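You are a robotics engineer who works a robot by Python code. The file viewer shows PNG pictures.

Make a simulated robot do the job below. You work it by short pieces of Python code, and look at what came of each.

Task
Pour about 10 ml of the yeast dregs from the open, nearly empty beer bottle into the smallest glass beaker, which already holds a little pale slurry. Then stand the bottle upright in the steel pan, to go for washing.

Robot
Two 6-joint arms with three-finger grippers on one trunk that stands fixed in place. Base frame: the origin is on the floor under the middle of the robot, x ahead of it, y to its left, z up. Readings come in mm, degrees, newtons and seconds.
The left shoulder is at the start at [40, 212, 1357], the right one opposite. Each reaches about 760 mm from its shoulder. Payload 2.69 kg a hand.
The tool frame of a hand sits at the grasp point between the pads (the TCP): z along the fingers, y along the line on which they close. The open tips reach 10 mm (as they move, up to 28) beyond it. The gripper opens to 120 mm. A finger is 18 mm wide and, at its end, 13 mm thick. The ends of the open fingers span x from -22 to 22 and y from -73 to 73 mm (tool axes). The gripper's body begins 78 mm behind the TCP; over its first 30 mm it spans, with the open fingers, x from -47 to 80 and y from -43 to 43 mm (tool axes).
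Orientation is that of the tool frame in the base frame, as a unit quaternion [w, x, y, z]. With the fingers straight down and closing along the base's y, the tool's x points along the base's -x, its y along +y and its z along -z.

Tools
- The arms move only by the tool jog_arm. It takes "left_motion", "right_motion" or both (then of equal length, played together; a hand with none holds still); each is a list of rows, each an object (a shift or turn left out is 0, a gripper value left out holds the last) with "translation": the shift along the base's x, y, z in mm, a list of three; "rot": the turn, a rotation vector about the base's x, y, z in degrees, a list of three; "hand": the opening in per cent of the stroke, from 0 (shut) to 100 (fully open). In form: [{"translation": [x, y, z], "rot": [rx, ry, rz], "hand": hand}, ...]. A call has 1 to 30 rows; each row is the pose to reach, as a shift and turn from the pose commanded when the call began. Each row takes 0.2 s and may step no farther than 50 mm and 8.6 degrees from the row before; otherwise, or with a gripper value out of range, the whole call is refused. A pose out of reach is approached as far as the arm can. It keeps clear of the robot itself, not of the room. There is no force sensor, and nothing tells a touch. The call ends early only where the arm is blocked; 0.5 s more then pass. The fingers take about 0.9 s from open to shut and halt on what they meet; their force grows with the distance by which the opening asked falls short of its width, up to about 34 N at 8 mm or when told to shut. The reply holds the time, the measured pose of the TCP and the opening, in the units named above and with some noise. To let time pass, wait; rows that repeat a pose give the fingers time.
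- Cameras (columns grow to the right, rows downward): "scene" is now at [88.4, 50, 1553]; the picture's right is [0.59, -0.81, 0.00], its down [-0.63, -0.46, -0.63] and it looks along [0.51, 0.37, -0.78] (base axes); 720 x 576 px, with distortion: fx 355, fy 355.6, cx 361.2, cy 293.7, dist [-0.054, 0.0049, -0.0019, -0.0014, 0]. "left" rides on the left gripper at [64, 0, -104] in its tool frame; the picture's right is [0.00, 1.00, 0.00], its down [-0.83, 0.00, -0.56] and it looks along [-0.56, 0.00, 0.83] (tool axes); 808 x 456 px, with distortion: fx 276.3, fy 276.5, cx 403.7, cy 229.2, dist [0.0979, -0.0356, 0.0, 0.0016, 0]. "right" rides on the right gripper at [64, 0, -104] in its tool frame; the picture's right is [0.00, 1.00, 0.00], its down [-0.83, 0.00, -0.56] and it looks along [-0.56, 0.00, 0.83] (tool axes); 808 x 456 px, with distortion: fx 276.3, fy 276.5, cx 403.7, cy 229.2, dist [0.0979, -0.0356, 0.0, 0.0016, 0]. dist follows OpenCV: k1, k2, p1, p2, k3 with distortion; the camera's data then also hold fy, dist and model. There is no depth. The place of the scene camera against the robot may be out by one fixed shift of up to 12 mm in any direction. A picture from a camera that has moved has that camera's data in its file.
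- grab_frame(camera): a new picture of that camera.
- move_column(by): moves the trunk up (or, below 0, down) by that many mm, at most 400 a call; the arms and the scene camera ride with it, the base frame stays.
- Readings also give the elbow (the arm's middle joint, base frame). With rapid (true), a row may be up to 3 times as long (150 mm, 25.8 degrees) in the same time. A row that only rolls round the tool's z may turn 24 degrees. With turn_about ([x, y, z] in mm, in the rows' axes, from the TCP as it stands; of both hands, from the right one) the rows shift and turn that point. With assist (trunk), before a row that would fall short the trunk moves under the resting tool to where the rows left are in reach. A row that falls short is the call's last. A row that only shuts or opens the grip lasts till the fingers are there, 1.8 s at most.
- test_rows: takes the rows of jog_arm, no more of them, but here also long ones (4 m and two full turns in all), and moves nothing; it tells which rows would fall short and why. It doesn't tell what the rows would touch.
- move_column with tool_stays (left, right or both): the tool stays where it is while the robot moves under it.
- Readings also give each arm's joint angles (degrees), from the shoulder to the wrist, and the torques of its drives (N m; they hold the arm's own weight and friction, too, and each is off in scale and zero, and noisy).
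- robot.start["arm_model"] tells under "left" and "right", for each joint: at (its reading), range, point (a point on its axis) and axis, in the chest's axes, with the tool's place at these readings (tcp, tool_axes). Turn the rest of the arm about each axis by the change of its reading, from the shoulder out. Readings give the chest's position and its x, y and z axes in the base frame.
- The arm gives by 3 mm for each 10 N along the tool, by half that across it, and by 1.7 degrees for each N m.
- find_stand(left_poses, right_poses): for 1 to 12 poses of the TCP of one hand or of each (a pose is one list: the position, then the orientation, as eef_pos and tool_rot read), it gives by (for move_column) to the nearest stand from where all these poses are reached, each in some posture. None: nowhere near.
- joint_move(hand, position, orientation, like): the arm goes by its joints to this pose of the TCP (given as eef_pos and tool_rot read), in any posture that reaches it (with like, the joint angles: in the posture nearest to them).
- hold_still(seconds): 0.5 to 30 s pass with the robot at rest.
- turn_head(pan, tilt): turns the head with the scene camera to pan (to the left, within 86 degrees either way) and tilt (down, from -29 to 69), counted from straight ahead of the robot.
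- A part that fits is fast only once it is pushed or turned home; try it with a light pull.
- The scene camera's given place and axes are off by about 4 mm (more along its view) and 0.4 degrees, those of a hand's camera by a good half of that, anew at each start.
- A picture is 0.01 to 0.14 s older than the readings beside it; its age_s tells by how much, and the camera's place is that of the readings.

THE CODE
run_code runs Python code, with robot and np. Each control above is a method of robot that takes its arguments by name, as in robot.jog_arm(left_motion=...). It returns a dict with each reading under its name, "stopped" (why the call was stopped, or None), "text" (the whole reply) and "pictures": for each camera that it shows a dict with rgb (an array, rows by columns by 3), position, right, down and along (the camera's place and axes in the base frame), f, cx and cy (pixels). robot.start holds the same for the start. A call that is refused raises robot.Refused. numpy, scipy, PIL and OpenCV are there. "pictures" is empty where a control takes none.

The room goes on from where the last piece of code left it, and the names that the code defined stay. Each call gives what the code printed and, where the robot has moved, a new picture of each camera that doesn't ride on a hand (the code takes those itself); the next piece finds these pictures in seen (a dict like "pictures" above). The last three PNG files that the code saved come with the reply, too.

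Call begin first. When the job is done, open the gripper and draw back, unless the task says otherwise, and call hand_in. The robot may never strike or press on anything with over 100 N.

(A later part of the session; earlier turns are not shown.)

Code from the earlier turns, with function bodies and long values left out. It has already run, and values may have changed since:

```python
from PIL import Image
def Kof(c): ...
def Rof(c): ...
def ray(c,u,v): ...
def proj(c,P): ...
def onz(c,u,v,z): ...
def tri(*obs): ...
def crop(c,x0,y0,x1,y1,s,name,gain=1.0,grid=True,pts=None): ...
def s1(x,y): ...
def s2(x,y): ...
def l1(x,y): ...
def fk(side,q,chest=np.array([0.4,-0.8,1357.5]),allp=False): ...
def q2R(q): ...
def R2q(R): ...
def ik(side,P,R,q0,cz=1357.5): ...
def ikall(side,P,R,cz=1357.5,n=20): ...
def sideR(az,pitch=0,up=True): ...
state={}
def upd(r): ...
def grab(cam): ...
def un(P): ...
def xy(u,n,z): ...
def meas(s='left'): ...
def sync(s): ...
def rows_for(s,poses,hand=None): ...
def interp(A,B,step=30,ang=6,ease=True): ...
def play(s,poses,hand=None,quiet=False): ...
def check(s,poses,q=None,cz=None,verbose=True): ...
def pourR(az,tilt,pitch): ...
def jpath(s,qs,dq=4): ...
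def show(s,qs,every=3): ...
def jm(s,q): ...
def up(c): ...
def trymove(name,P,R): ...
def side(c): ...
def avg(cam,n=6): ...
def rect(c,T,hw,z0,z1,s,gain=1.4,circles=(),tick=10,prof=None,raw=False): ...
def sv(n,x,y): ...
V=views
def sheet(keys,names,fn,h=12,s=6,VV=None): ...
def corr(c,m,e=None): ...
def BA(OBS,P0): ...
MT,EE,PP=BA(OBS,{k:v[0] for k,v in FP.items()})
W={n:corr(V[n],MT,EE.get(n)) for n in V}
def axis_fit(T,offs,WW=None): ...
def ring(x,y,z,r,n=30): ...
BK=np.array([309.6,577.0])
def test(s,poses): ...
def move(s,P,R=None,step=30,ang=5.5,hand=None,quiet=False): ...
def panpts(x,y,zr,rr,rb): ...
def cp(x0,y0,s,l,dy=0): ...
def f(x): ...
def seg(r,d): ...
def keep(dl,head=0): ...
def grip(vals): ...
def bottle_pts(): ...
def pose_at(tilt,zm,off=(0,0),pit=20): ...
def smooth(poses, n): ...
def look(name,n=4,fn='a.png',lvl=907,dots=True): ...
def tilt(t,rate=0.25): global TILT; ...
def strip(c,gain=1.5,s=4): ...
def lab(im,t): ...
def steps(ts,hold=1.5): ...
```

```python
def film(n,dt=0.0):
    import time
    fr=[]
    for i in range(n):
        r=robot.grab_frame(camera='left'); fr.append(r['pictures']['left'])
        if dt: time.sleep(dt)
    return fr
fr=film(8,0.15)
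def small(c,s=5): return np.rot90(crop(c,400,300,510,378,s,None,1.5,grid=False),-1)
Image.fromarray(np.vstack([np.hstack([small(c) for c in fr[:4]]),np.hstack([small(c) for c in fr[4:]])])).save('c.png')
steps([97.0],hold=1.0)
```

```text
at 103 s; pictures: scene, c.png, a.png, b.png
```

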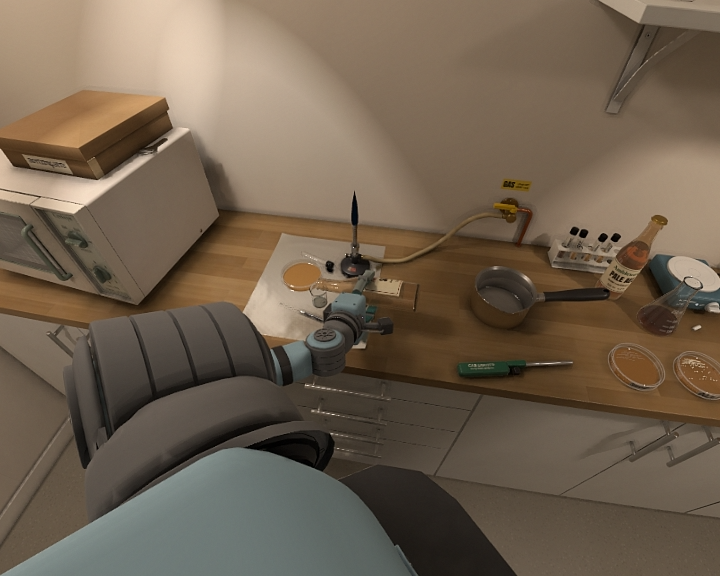

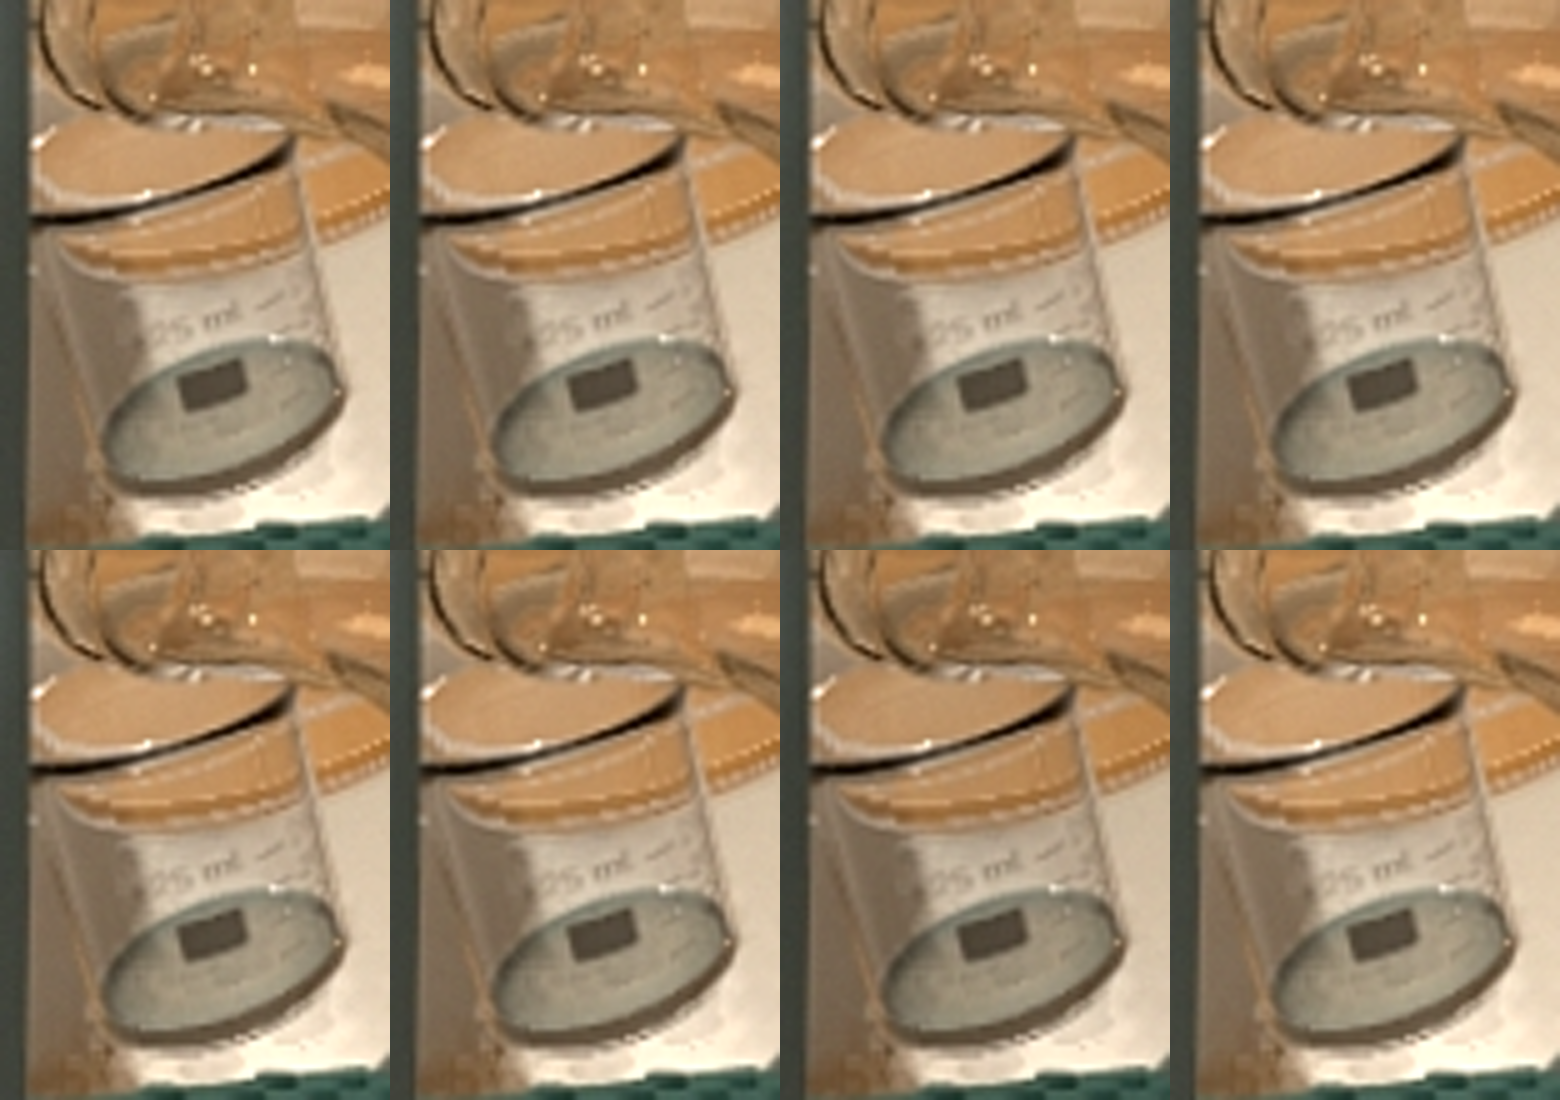

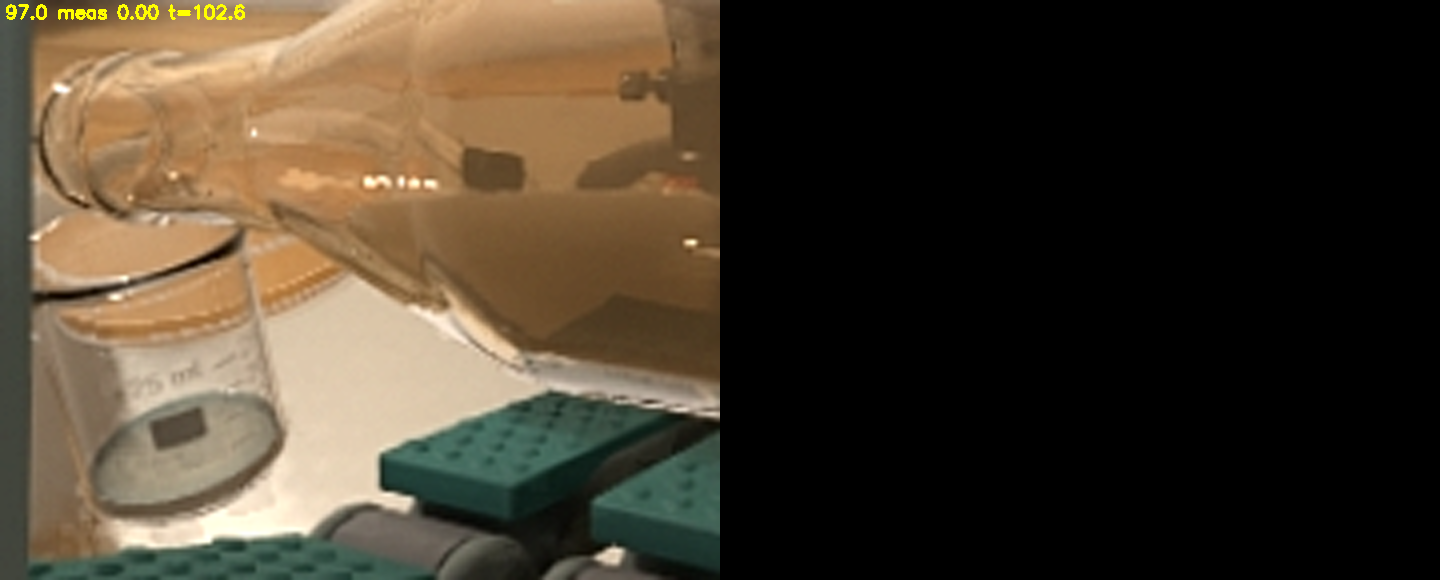

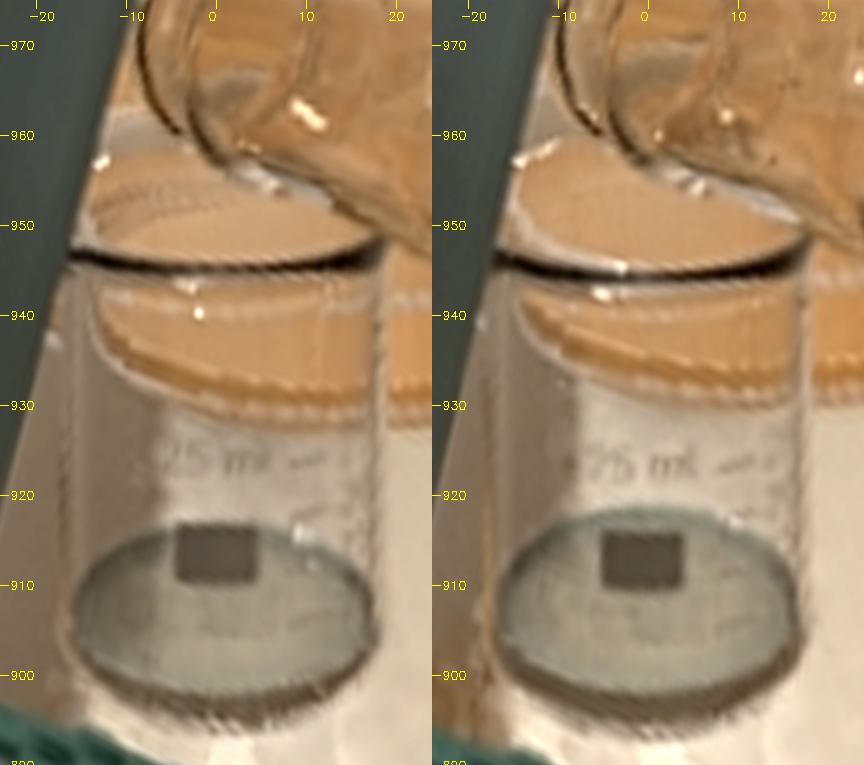

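```python
from scipy.ndimage import map_coordinates, gaussian_filter
def arcpts(c,z,r,a0,a1,n=25,dx=0):
    o=c['position'][:2]; d=BK-o; d/=np.linalg.norm(d); rt=np.array([d[1],-d[0]]); a=np.radians(np.linspace(a0,a1,n))
    p=BK+dx*rt+r*(np.cos(a)[:,None]*d+np.sin(a)[:,None]*rt); return np.c_[p,np.full(n,z)]
def samp(im,c,P):
    uv=proj(c,P); return map_coordinates(im,[uv[:,1],uv[:,0]],order=1)
def level(c,zr=(903,932),plot=False):
    im=c['rgb'].astype(float); Y=im.mean(2); lg=np.log(Y+5); ch=(im[...,1]+im[...,2]-2*im[...,0])/(im.sum(2)+10)
    best=min((samp(Y,c,arcpts(c,z,18.3,140,215,dx=dx)).mean(),z,dx) for z in np.arange(947,955,.1) for dx in [0])
    zrim=best[1]
    zs=np.arange(*zr,.1)
    def prof(F,a0,a1): return np.array([samp(F,c,arcpts(c,z,16,a0,a1)).mean() for z in zs])
    pl=prof(lg,-40,35); pc=prof(ch,-40,35)
    gl=pl[16:]-pl[:-16]; gc=pc[:-16]-pc[16:]; zz=zs[8:-8]
    zl=zz[np.argmax(gl)]; zc=zz[np.argmax(gc)]
    return dict(rim=round(zrim,1),lum=round(zl-zrim+951,1),chroma=round(zc-zrim+951,1))
for n in ['t905','t925','base','last','k','j','i','g']: print(n,level(W[n]))
```

```text
t905 {'rim': np.float64(950.5), 'lum': np.float64(909.9), 'chroma': np.float64(921.5)}
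t925 {'rim': np.float64(950.9), 'lum': np.float64(908.4), 'chroma': np.float64(922.3)}
base {'rim': np.float64(951.6), 'lum': np.float64(908.1), 'chroma': np.float64(923.2)}
last {'rim': np.float64(951.8), 'lum': np.float64(909.1), 'chroma': np.float64(924.5)}
k {'rim': np.float64(950.0), 'lum': np.float64(921.5), 'chroma': np.float64(919.6)}
j {'rim': np.float64(950.5), 'lum': np.float64(930.8), 'chroma': np.float64(929.0)}
i {'rim': np.float64(951.3), 'lum': np.float64(908.4), 'chroma': np.float64(922.0)}
g {'rim': np.float64(950.8), 'lum': np.float64(908.2), 'chroma': np.float64(926.2)}
at 103 s; pictures: none, as the robot has not moved
```

```python
def burst(t,n=4,dt=0.5,zr=(904,919)):
    m=tilt(t) if t!=TILT else 0
    fr=[grab('left')]
    for i in range(n-1):
        upd(robot.hold_still(seconds=dt)); fr.append(grab('left'))
    for c in fr: print(level(corr(c,MT),zr),end=' ')
    print('meas',m)
    V['last']=fr[-1]; W['last']=corr(fr[-1],MT)
    Image.fromarray(np.hstack([rect(corr(c,MT),BK,24,890,975,8,1.5) for c in fr[-4:]])).save('b.png')
    return fr
def level(c,zr=(903,932),_l=level): return {k:float(v) for k,v in _l(c,zr).items()}
fr=burst(97.5)
```

```text
{'rim': 949.8, 'lum': 906.0, 'chroma': 919.3} {'rim': 949.8, 'lum': 906.0, 'chroma': 919.3} {'rim': 949.8, 'lum': 906.0, 'chroma': 919.3} {'rim': 949.8, 'lum': 906.0, 'chroma': 919.3} meas 97.55059244118998
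at 106 s; pictures: scene, b.png
```

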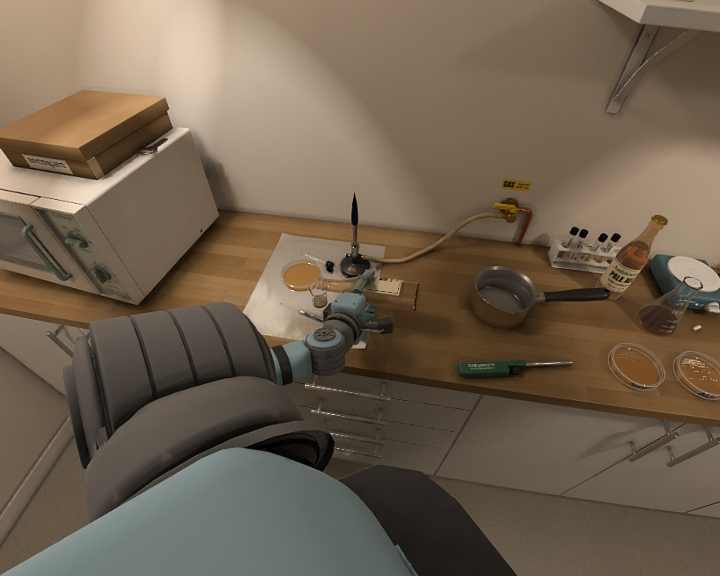

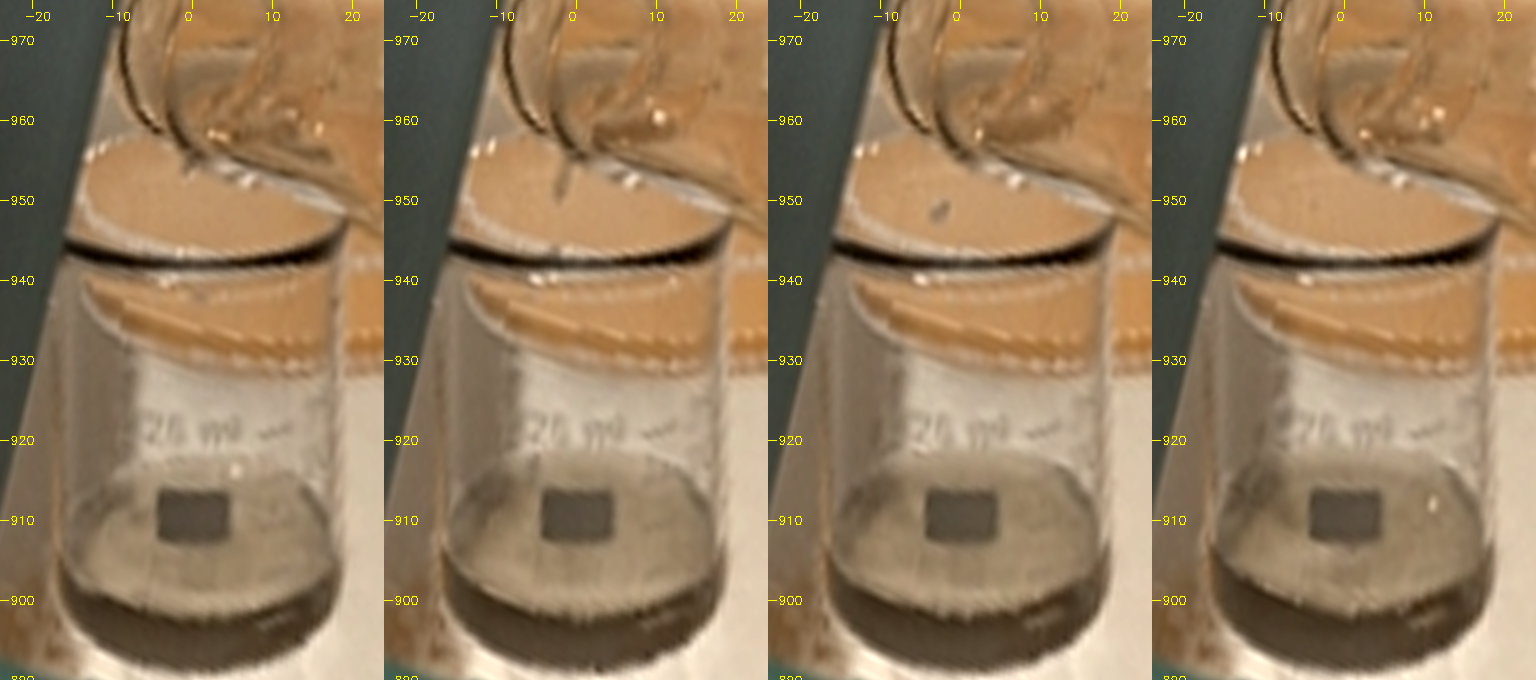

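```python
def level2(c,zr=(903,930)):
    im=c['rgb'].astype(float); Y=im.mean(2); lg=np.log(Y+5)
    zrim=min((samp(Y,c,arcpts(c,z,18.3,140,215)).mean(),z) for z in np.arange(947,955,.1))[1]
    zs=np.arange(895,935,.1); zz=zs[6:-6]
    pn=np.array([np.median(samp(lg,c,arcpts(c,z,16,140,220))) for z in zs]); gn=pn[12:]-pn[:-12]
    ok=(zz>zr[0])&(zz<zr[1]); zn=zz[ok][np.argmax(gn[ok])]
    ok2=zz<zn-1; zb=zz[ok2][np.argmin(gn[ok2])]
    return dict(rim=round(float(zrim),1),near=round(float(zn-zrim+951),1),bottom=round(float(zb-zrim+951),1))
for n in ['t905','t925','base','k','j','i','g']: print(n,level2(W[n],(903,912)))
for c in fr: print(level2(corr(c,MT)))
def burst(t,n=4,dt=0.5):
    m=tilt(t) if t!=TILT else 0
    fr=[grab('left')]
    for i in range(n-1):
        upd(robot.hold_still(seconds=dt)); fr.append(grab('left'))
    for c in fr: print(level2(corr(c,MT)))
    print('meas',m,'clock',state['clock'])
    V['last']=fr[-1]; W['last']=corr(fr[-1],MT)
    Image.fromarray(np.hstack([rect(corr(c,MT),BK,24,885,975,8,1.5) for c in fr[-4:]])).save('b.png')
    Image.fromarray(np.ascontiguousarray(strip(fr[-1],s=6))).save('a.png')
    return fr
fr=burst(97.5,4,0.8)
```

```text
t905 {'rim': 950.5, 'near': 906.7, 'bottom': 903.7}
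t925 {'rim': 950.9, 'near': 906.6, 'bottom': 903.6}
base {'rim': 951.6, 'near': 906.9, 'bottom': 904.1}
k {'rim': 950.0, 'near': 907.8, 'bottom': 905.2}
j {'rim': 950.5, 'near': 907.3, 'bottom': 905.2}
i {'rim': 951.3, 'near': 906.8, 'bottom': 903.6}
g {'rim': 950.8, 'near': 906.6, 'bottom': 903.8}
{'rim': 949.8, 'near': 909.9, 'bottom': 903.2}
{'rim': 949.8, 'near': 909.8, 'bottom': 903.5}
{'rim': 949.8, 'near': 909.9, 'bottom': 903.3}
{'rim': 949.8, 'near': 910.1, 'bottom': 903.4}
{'rim': 949.7, 'near': 911.0, 'bottom': 903.5}
{'rim': 949.8, 'near': 909.9, 'bottom': 904.6}
{'rim': 949.8, 'near': 910.3, 'bottom': 904.5}
{'rim': 949.8, 'near': 910.1, 'bottom': 904.4}
meas 0 clock 109.0
at 109 s; pictures: scene, b.png, a.png
```

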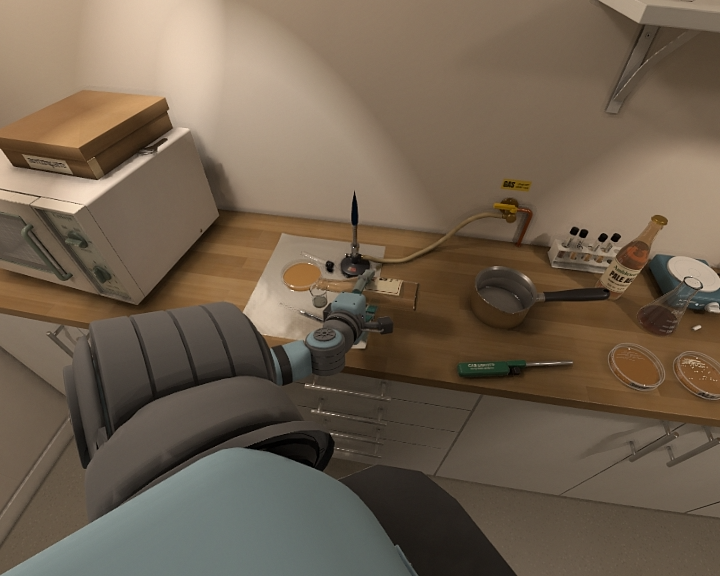

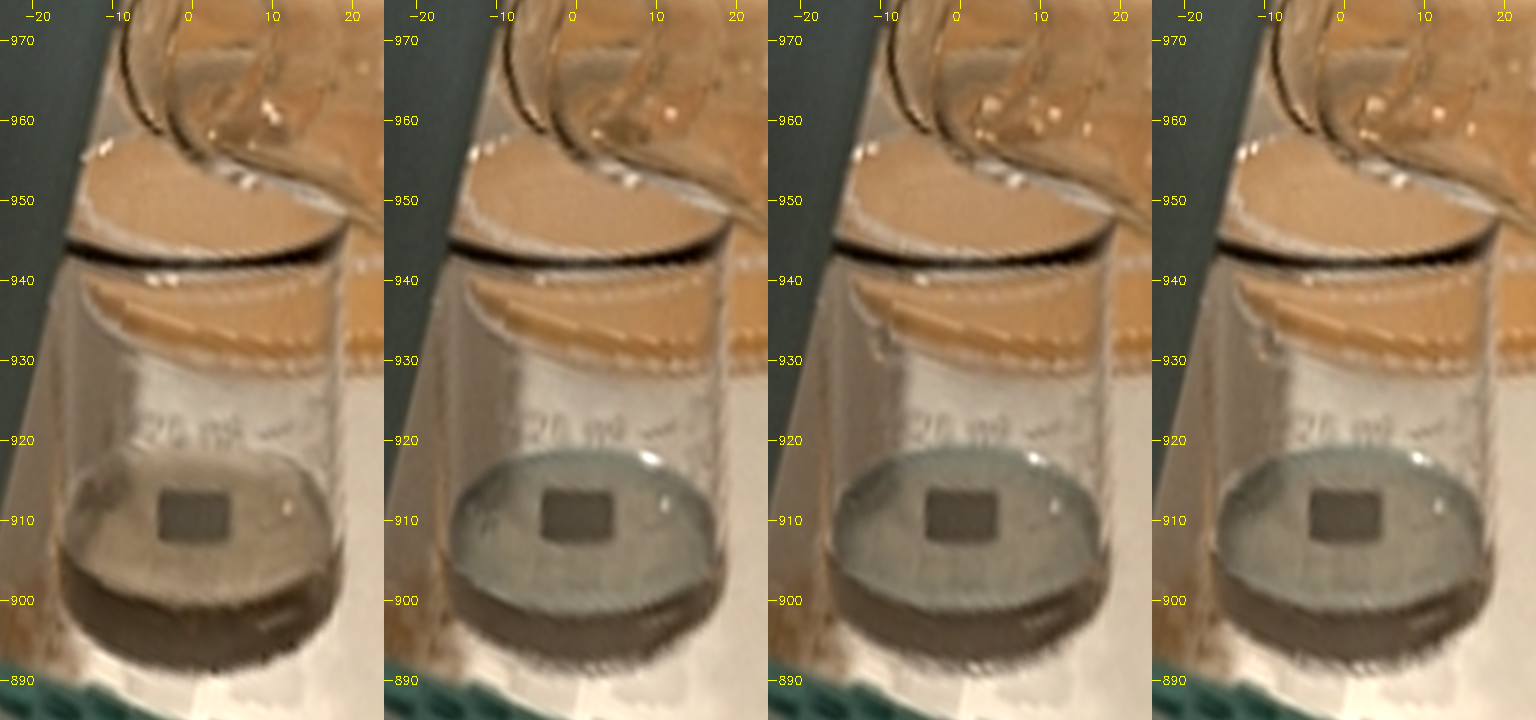

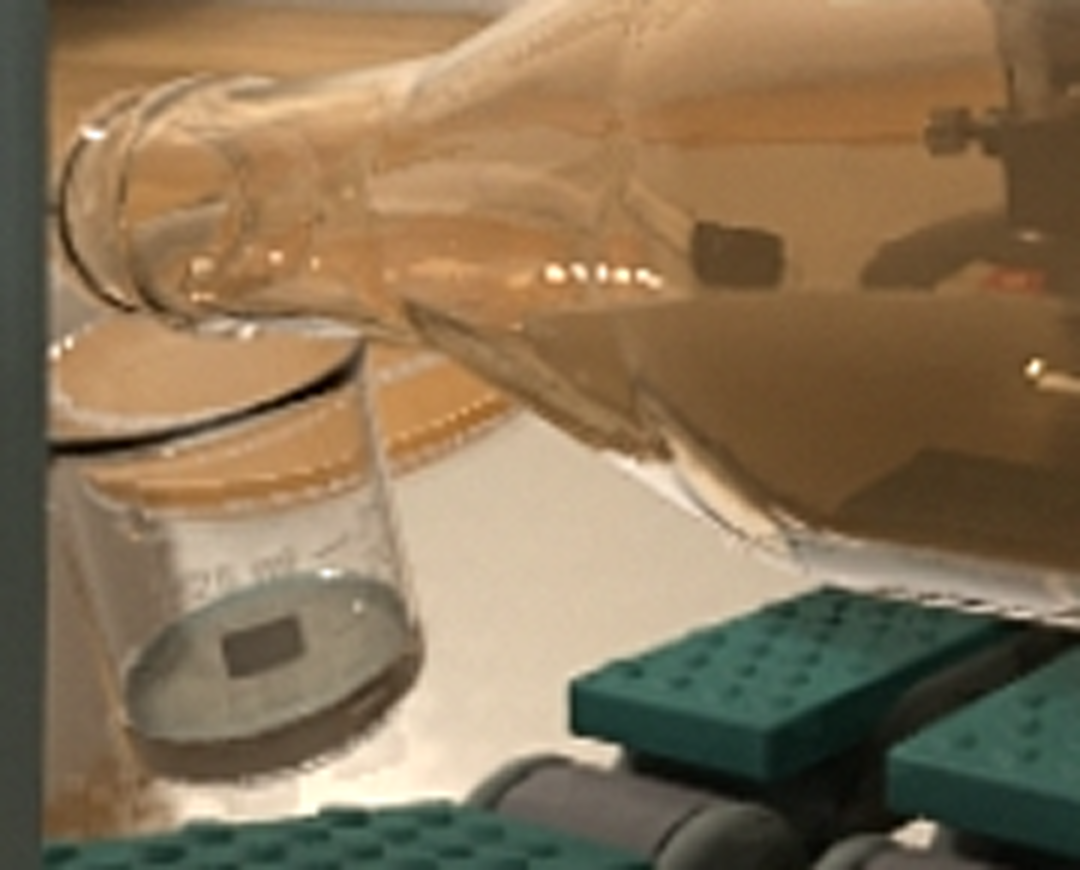

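```python
OFF=(-4.5,0)
fr=burst(98.0,5,1.0)
Image.fromarray(np.hstack([rect(corr(c,MT),BK,24,885,975,7,1.5) for c in fr])).save('b.png')
```

```text
{'rim': 950.9, 'near': 910.8, 'bottom': 905.0}
{'rim': 950.8, 'near': 911.3, 'bottom': 905.1}
{'rim': 950.8, 'near': 911.5, 'bottom': 905.0}
{'rim': 950.8, 'near': 911.4, 'bottom': 904.9}
{'rim': 950.8, 'near': 911.6, 'bottom': 904.8}
meas 97.82173078043868 clock 114.0
at 114 s; pictures: scene, a.png, b.png
```

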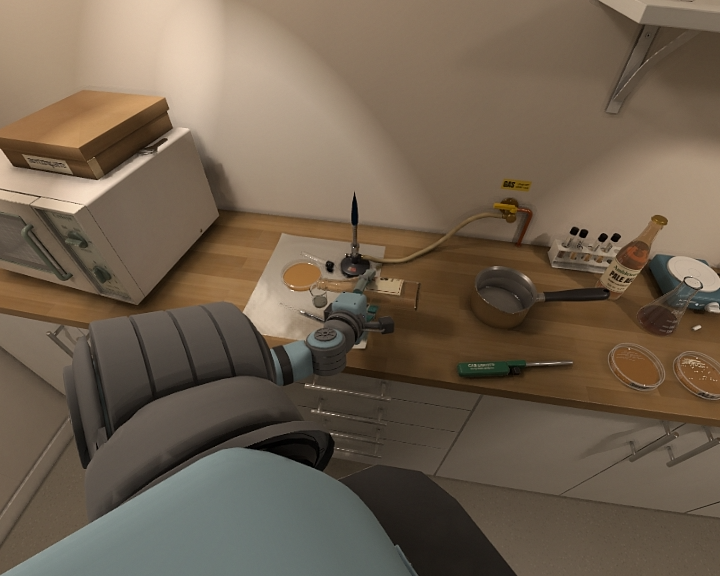

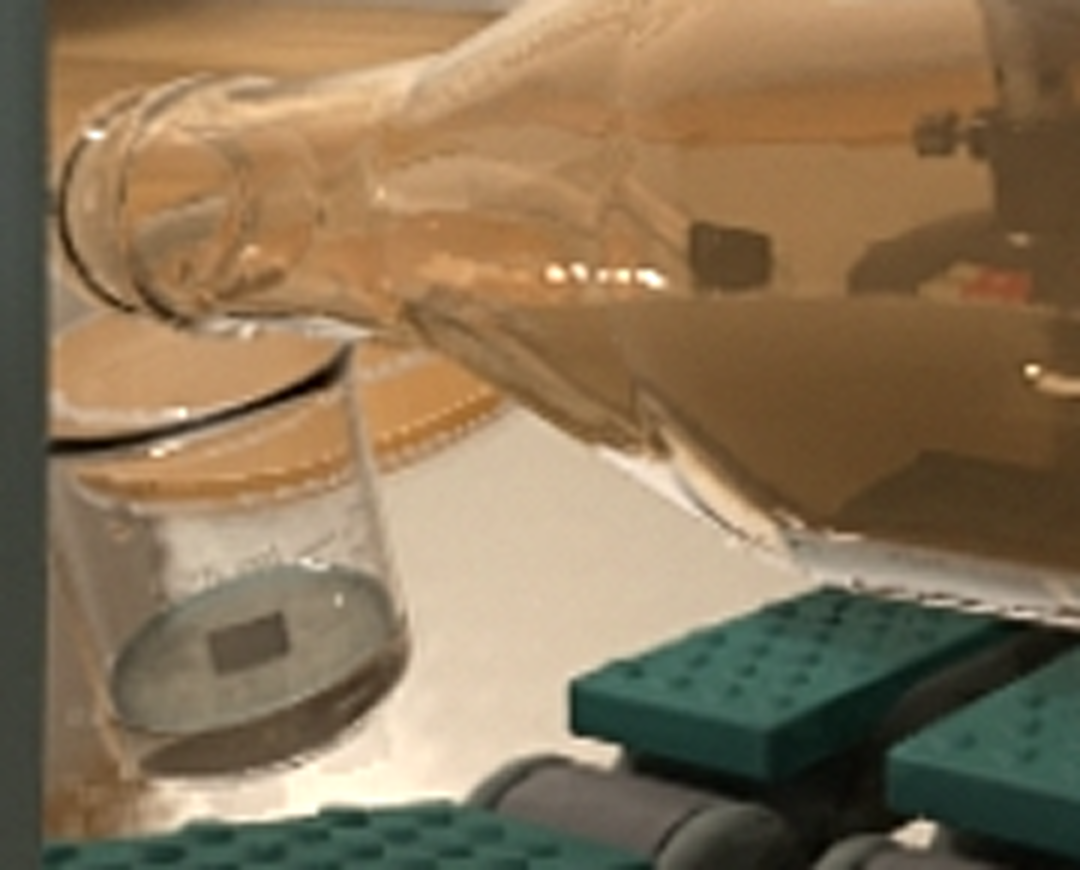

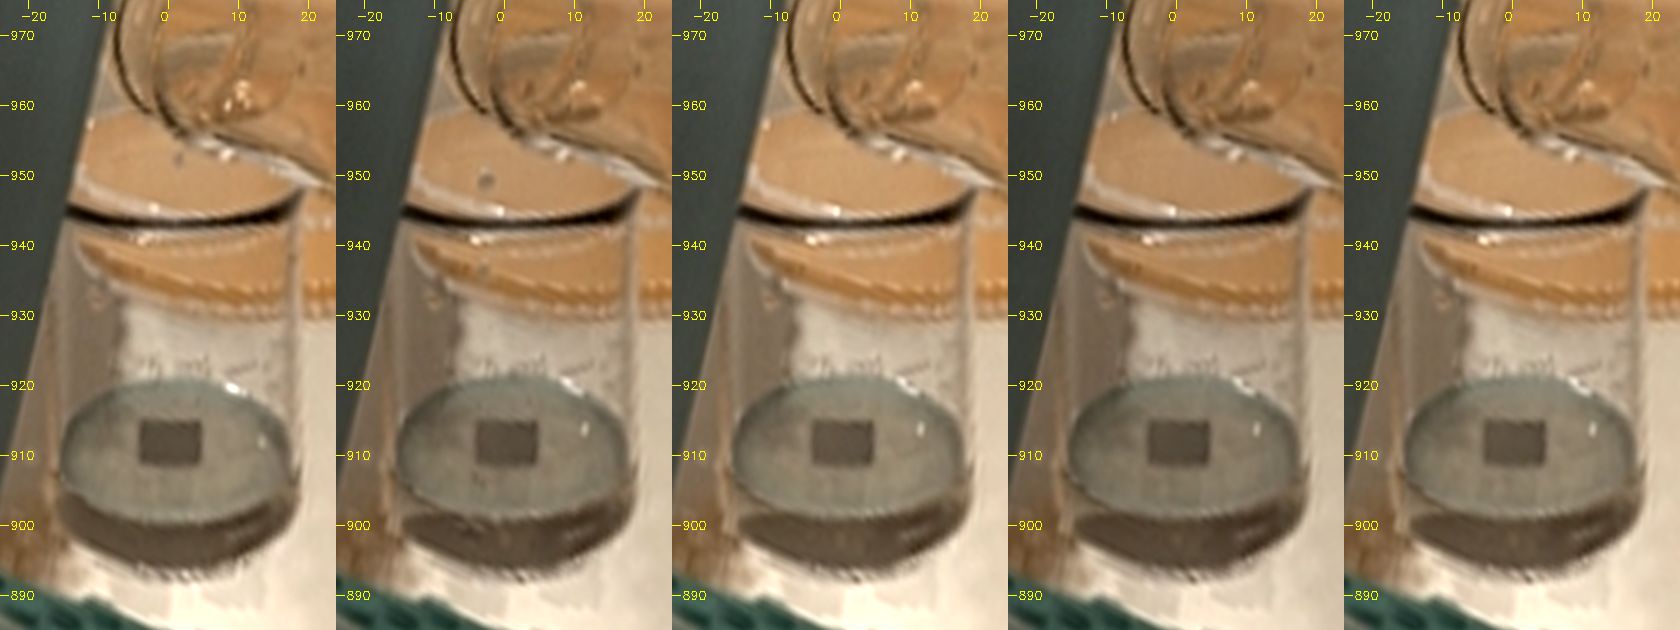

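```python
fr=burst(98.7,5,1.0)
Image.fromarray(np.hstack([rect(corr(c,MT),BK,24,885,975,7,1.5) for c in fr])).save('b.png')
```

```text
{'rim': 950.3, 'near': 912.9, 'bottom': 903.0}
{'rim': 950.2, 'near': 914.7, 'bottom': 902.9}
{'rim': 950.2, 'near': 914.7, 'bottom': 902.9}
{'rim': 950.2, 'near': 913.5, 'bottom': 902.7}
{'rim': 950.3, 'near': 913.5, 'bottom': 902.9}
meas 98.78218465379497 clock 118.9
at 119 s; pictures: scene, a.png, b.png
```

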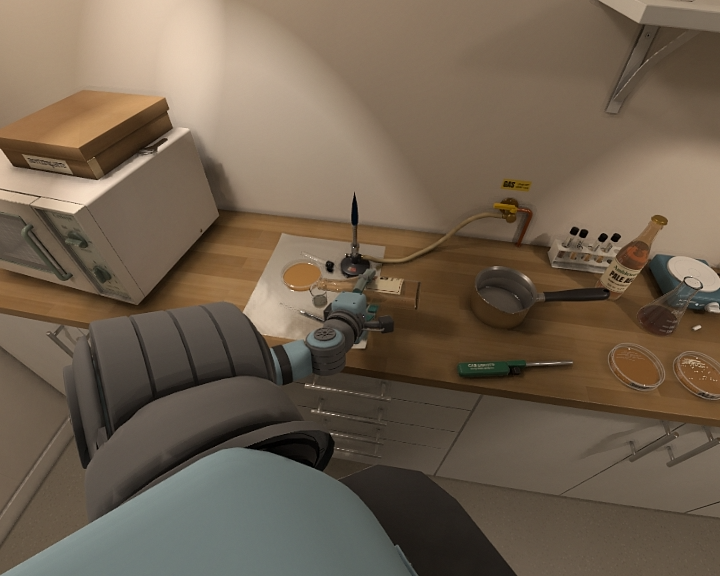

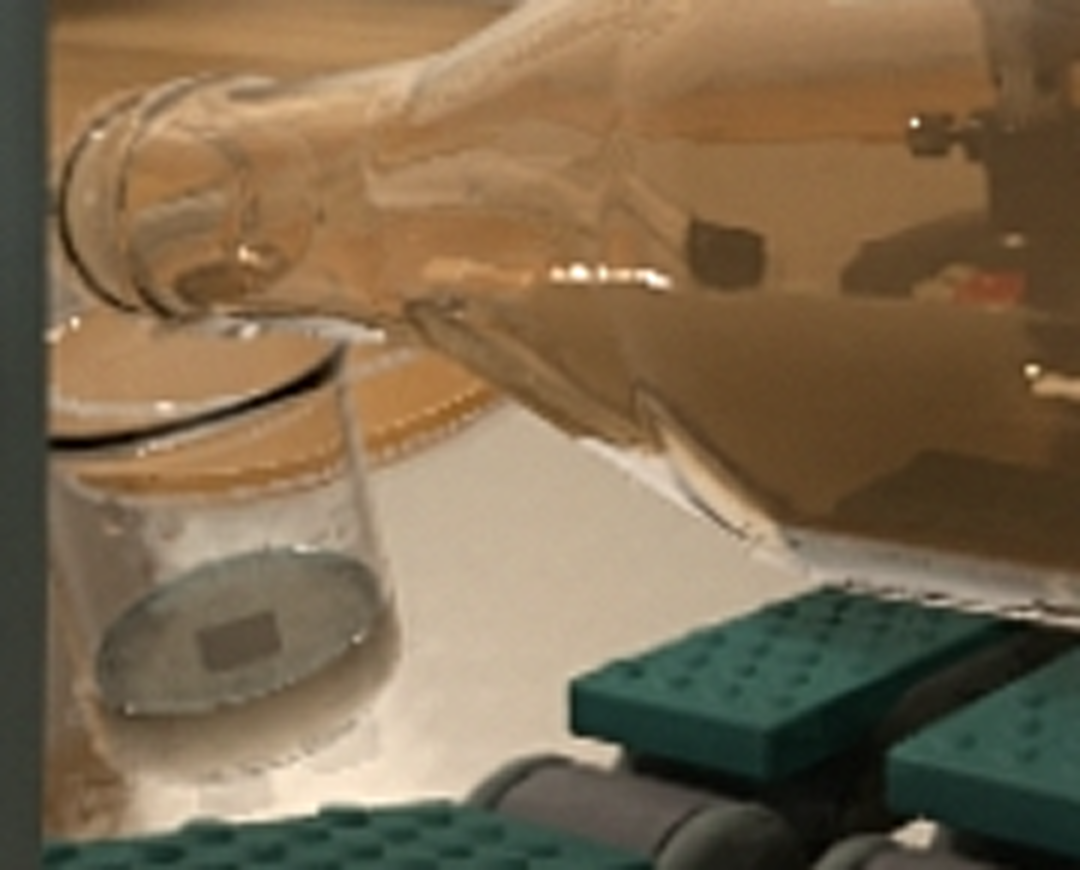

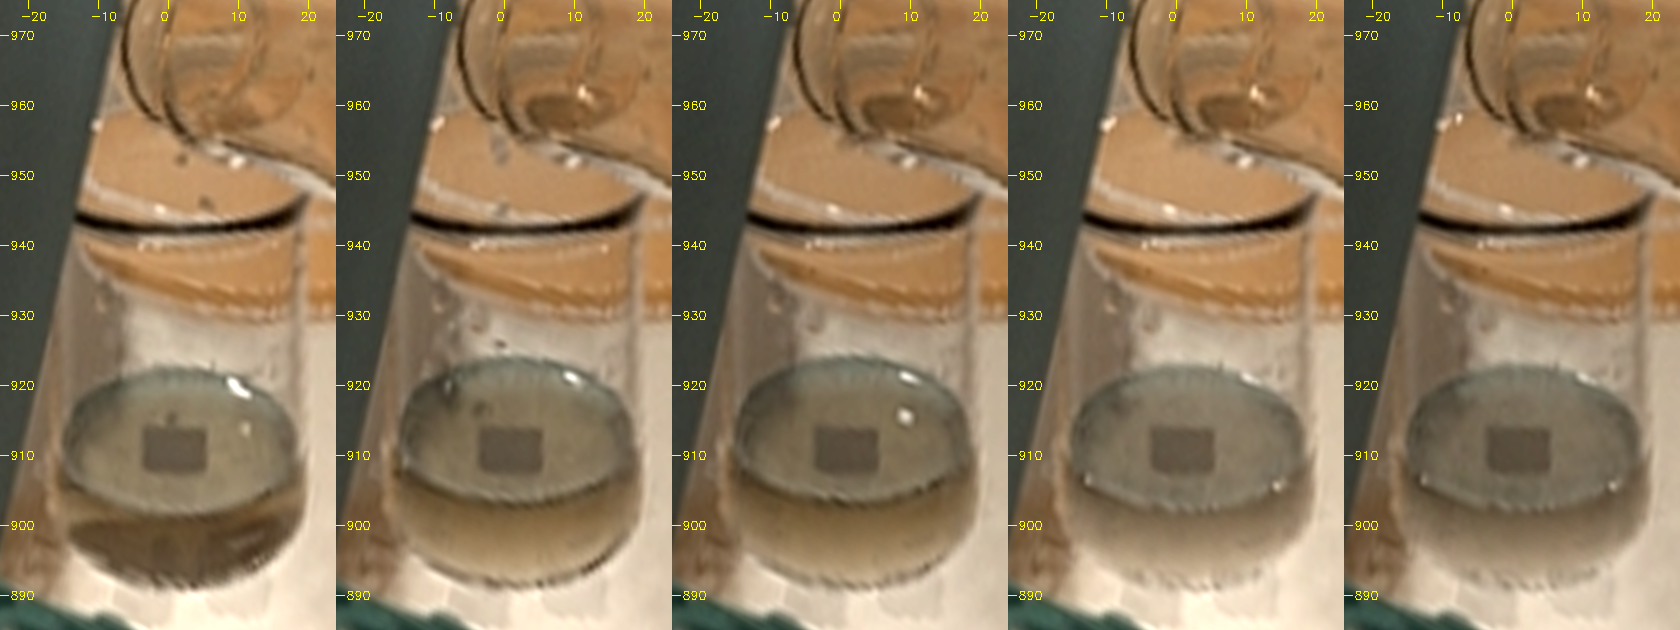

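```python
fr=burst(99.6,5,1.2)
Image.fromarray(np.hstack([rect(corr(c,MT),BK,24,885,975,7,1.5) for c in fr])).save('b.png')
```

```text
{'rim': 952.0, 'near': 915.6, 'bottom': 903.2}
{'rim': 951.9, 'near': 918.7, 'bottom': 903.1}
{'rim': 951.9, 'near': 919.6, 'bottom': 903.3}
{'rim': 951.9, 'near': 920.3, 'bottom': 903.2}
{'rim': 951.9, 'near': 918.6, 'bottom': 903.1}
meas 99.56743007107467 clock 125.1
at 125 s; pictures: scene, a.png, b.png
```

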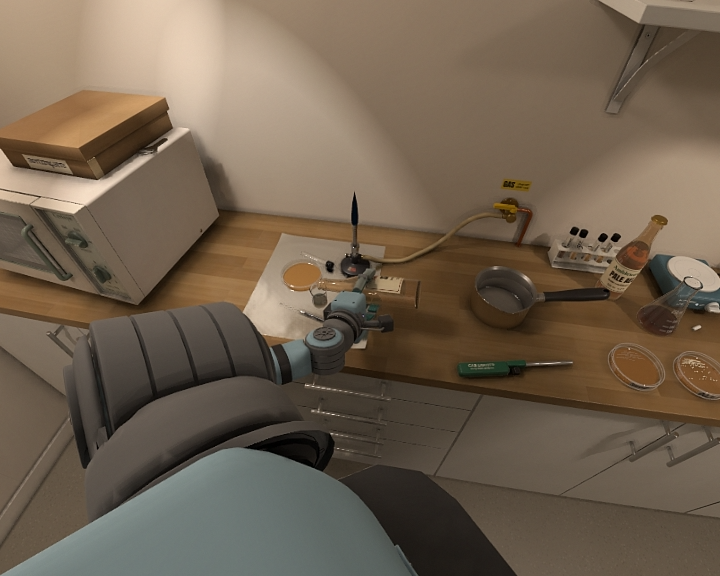

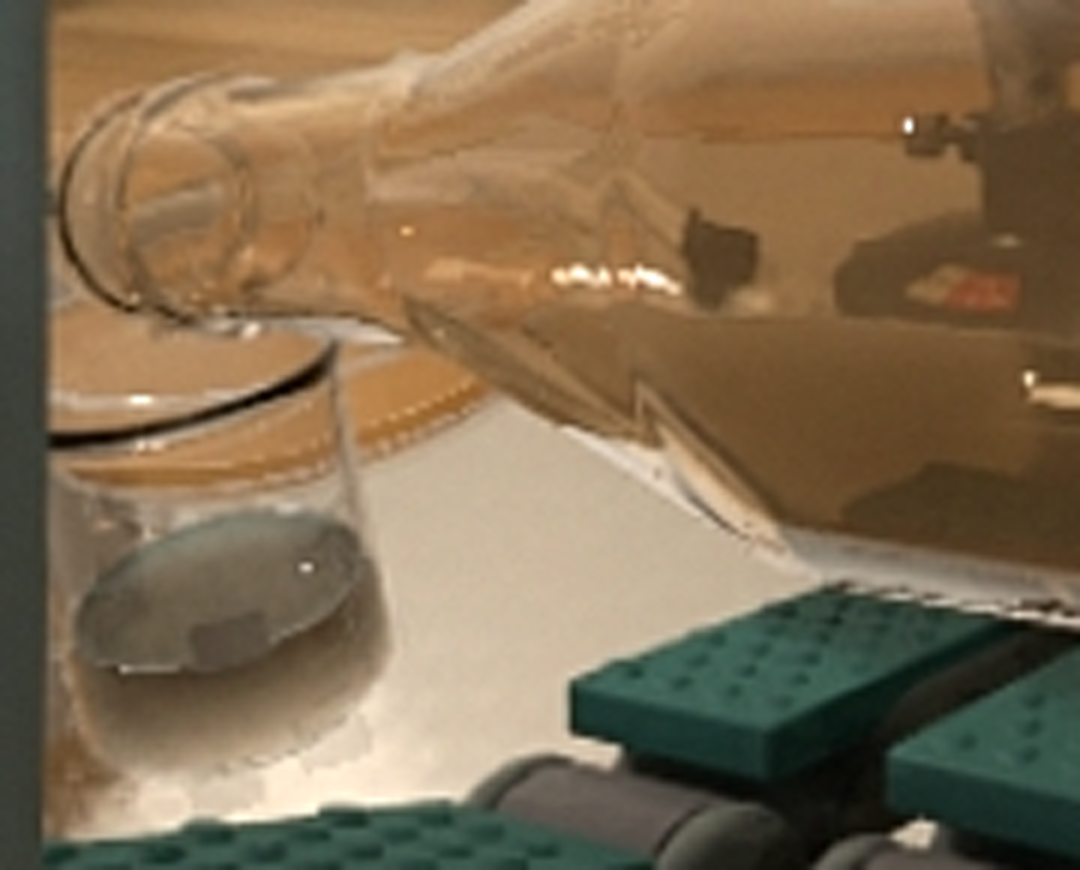

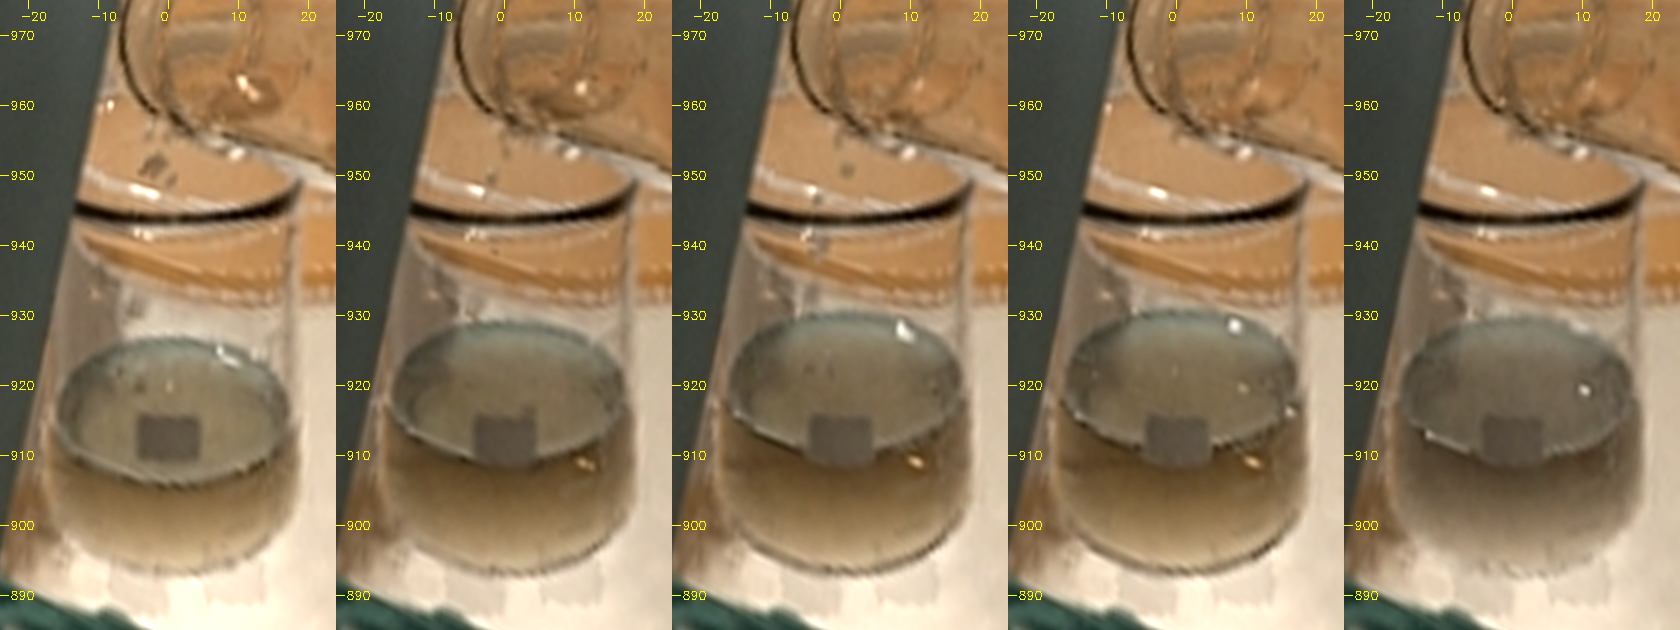

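```python
tilt(94.2,0.6)
OFF=(-2,0); ZM=971; tilt(94.2)
upd(robot.hold_still(seconds=4))
V['aft']=avg('left',6); W['aft']=corr(V['aft'],MT)
print(level2(W['base'],(903,912)),level2(W['aft']))
print(level(W['base'],(904,914)),level(W['aft'],(914,926)))
Image.fromarray(np.hstack([rect(W[n],BK,26,885,975,12,1.5) for n in ['base','aft']])).save('b.png')
Image.fromarray(np.hstack([strip(V['base'],s=5),strip(V['aft'],s=5)])).save('a.png')
```

```text
{'rim': 951.6, 'near': 906.9, 'bottom': 904.1} {'rim': 950.3, 'near': 918.3, 'bottom': 902.7}
{'rim': 951.6, 'lum': 908.1, 'chroma': 909.9} {'rim': 950.3, 'lum': 920.1, 'chroma': 923.1}
at 132 s; pictures: scene, b.png, a.png
```

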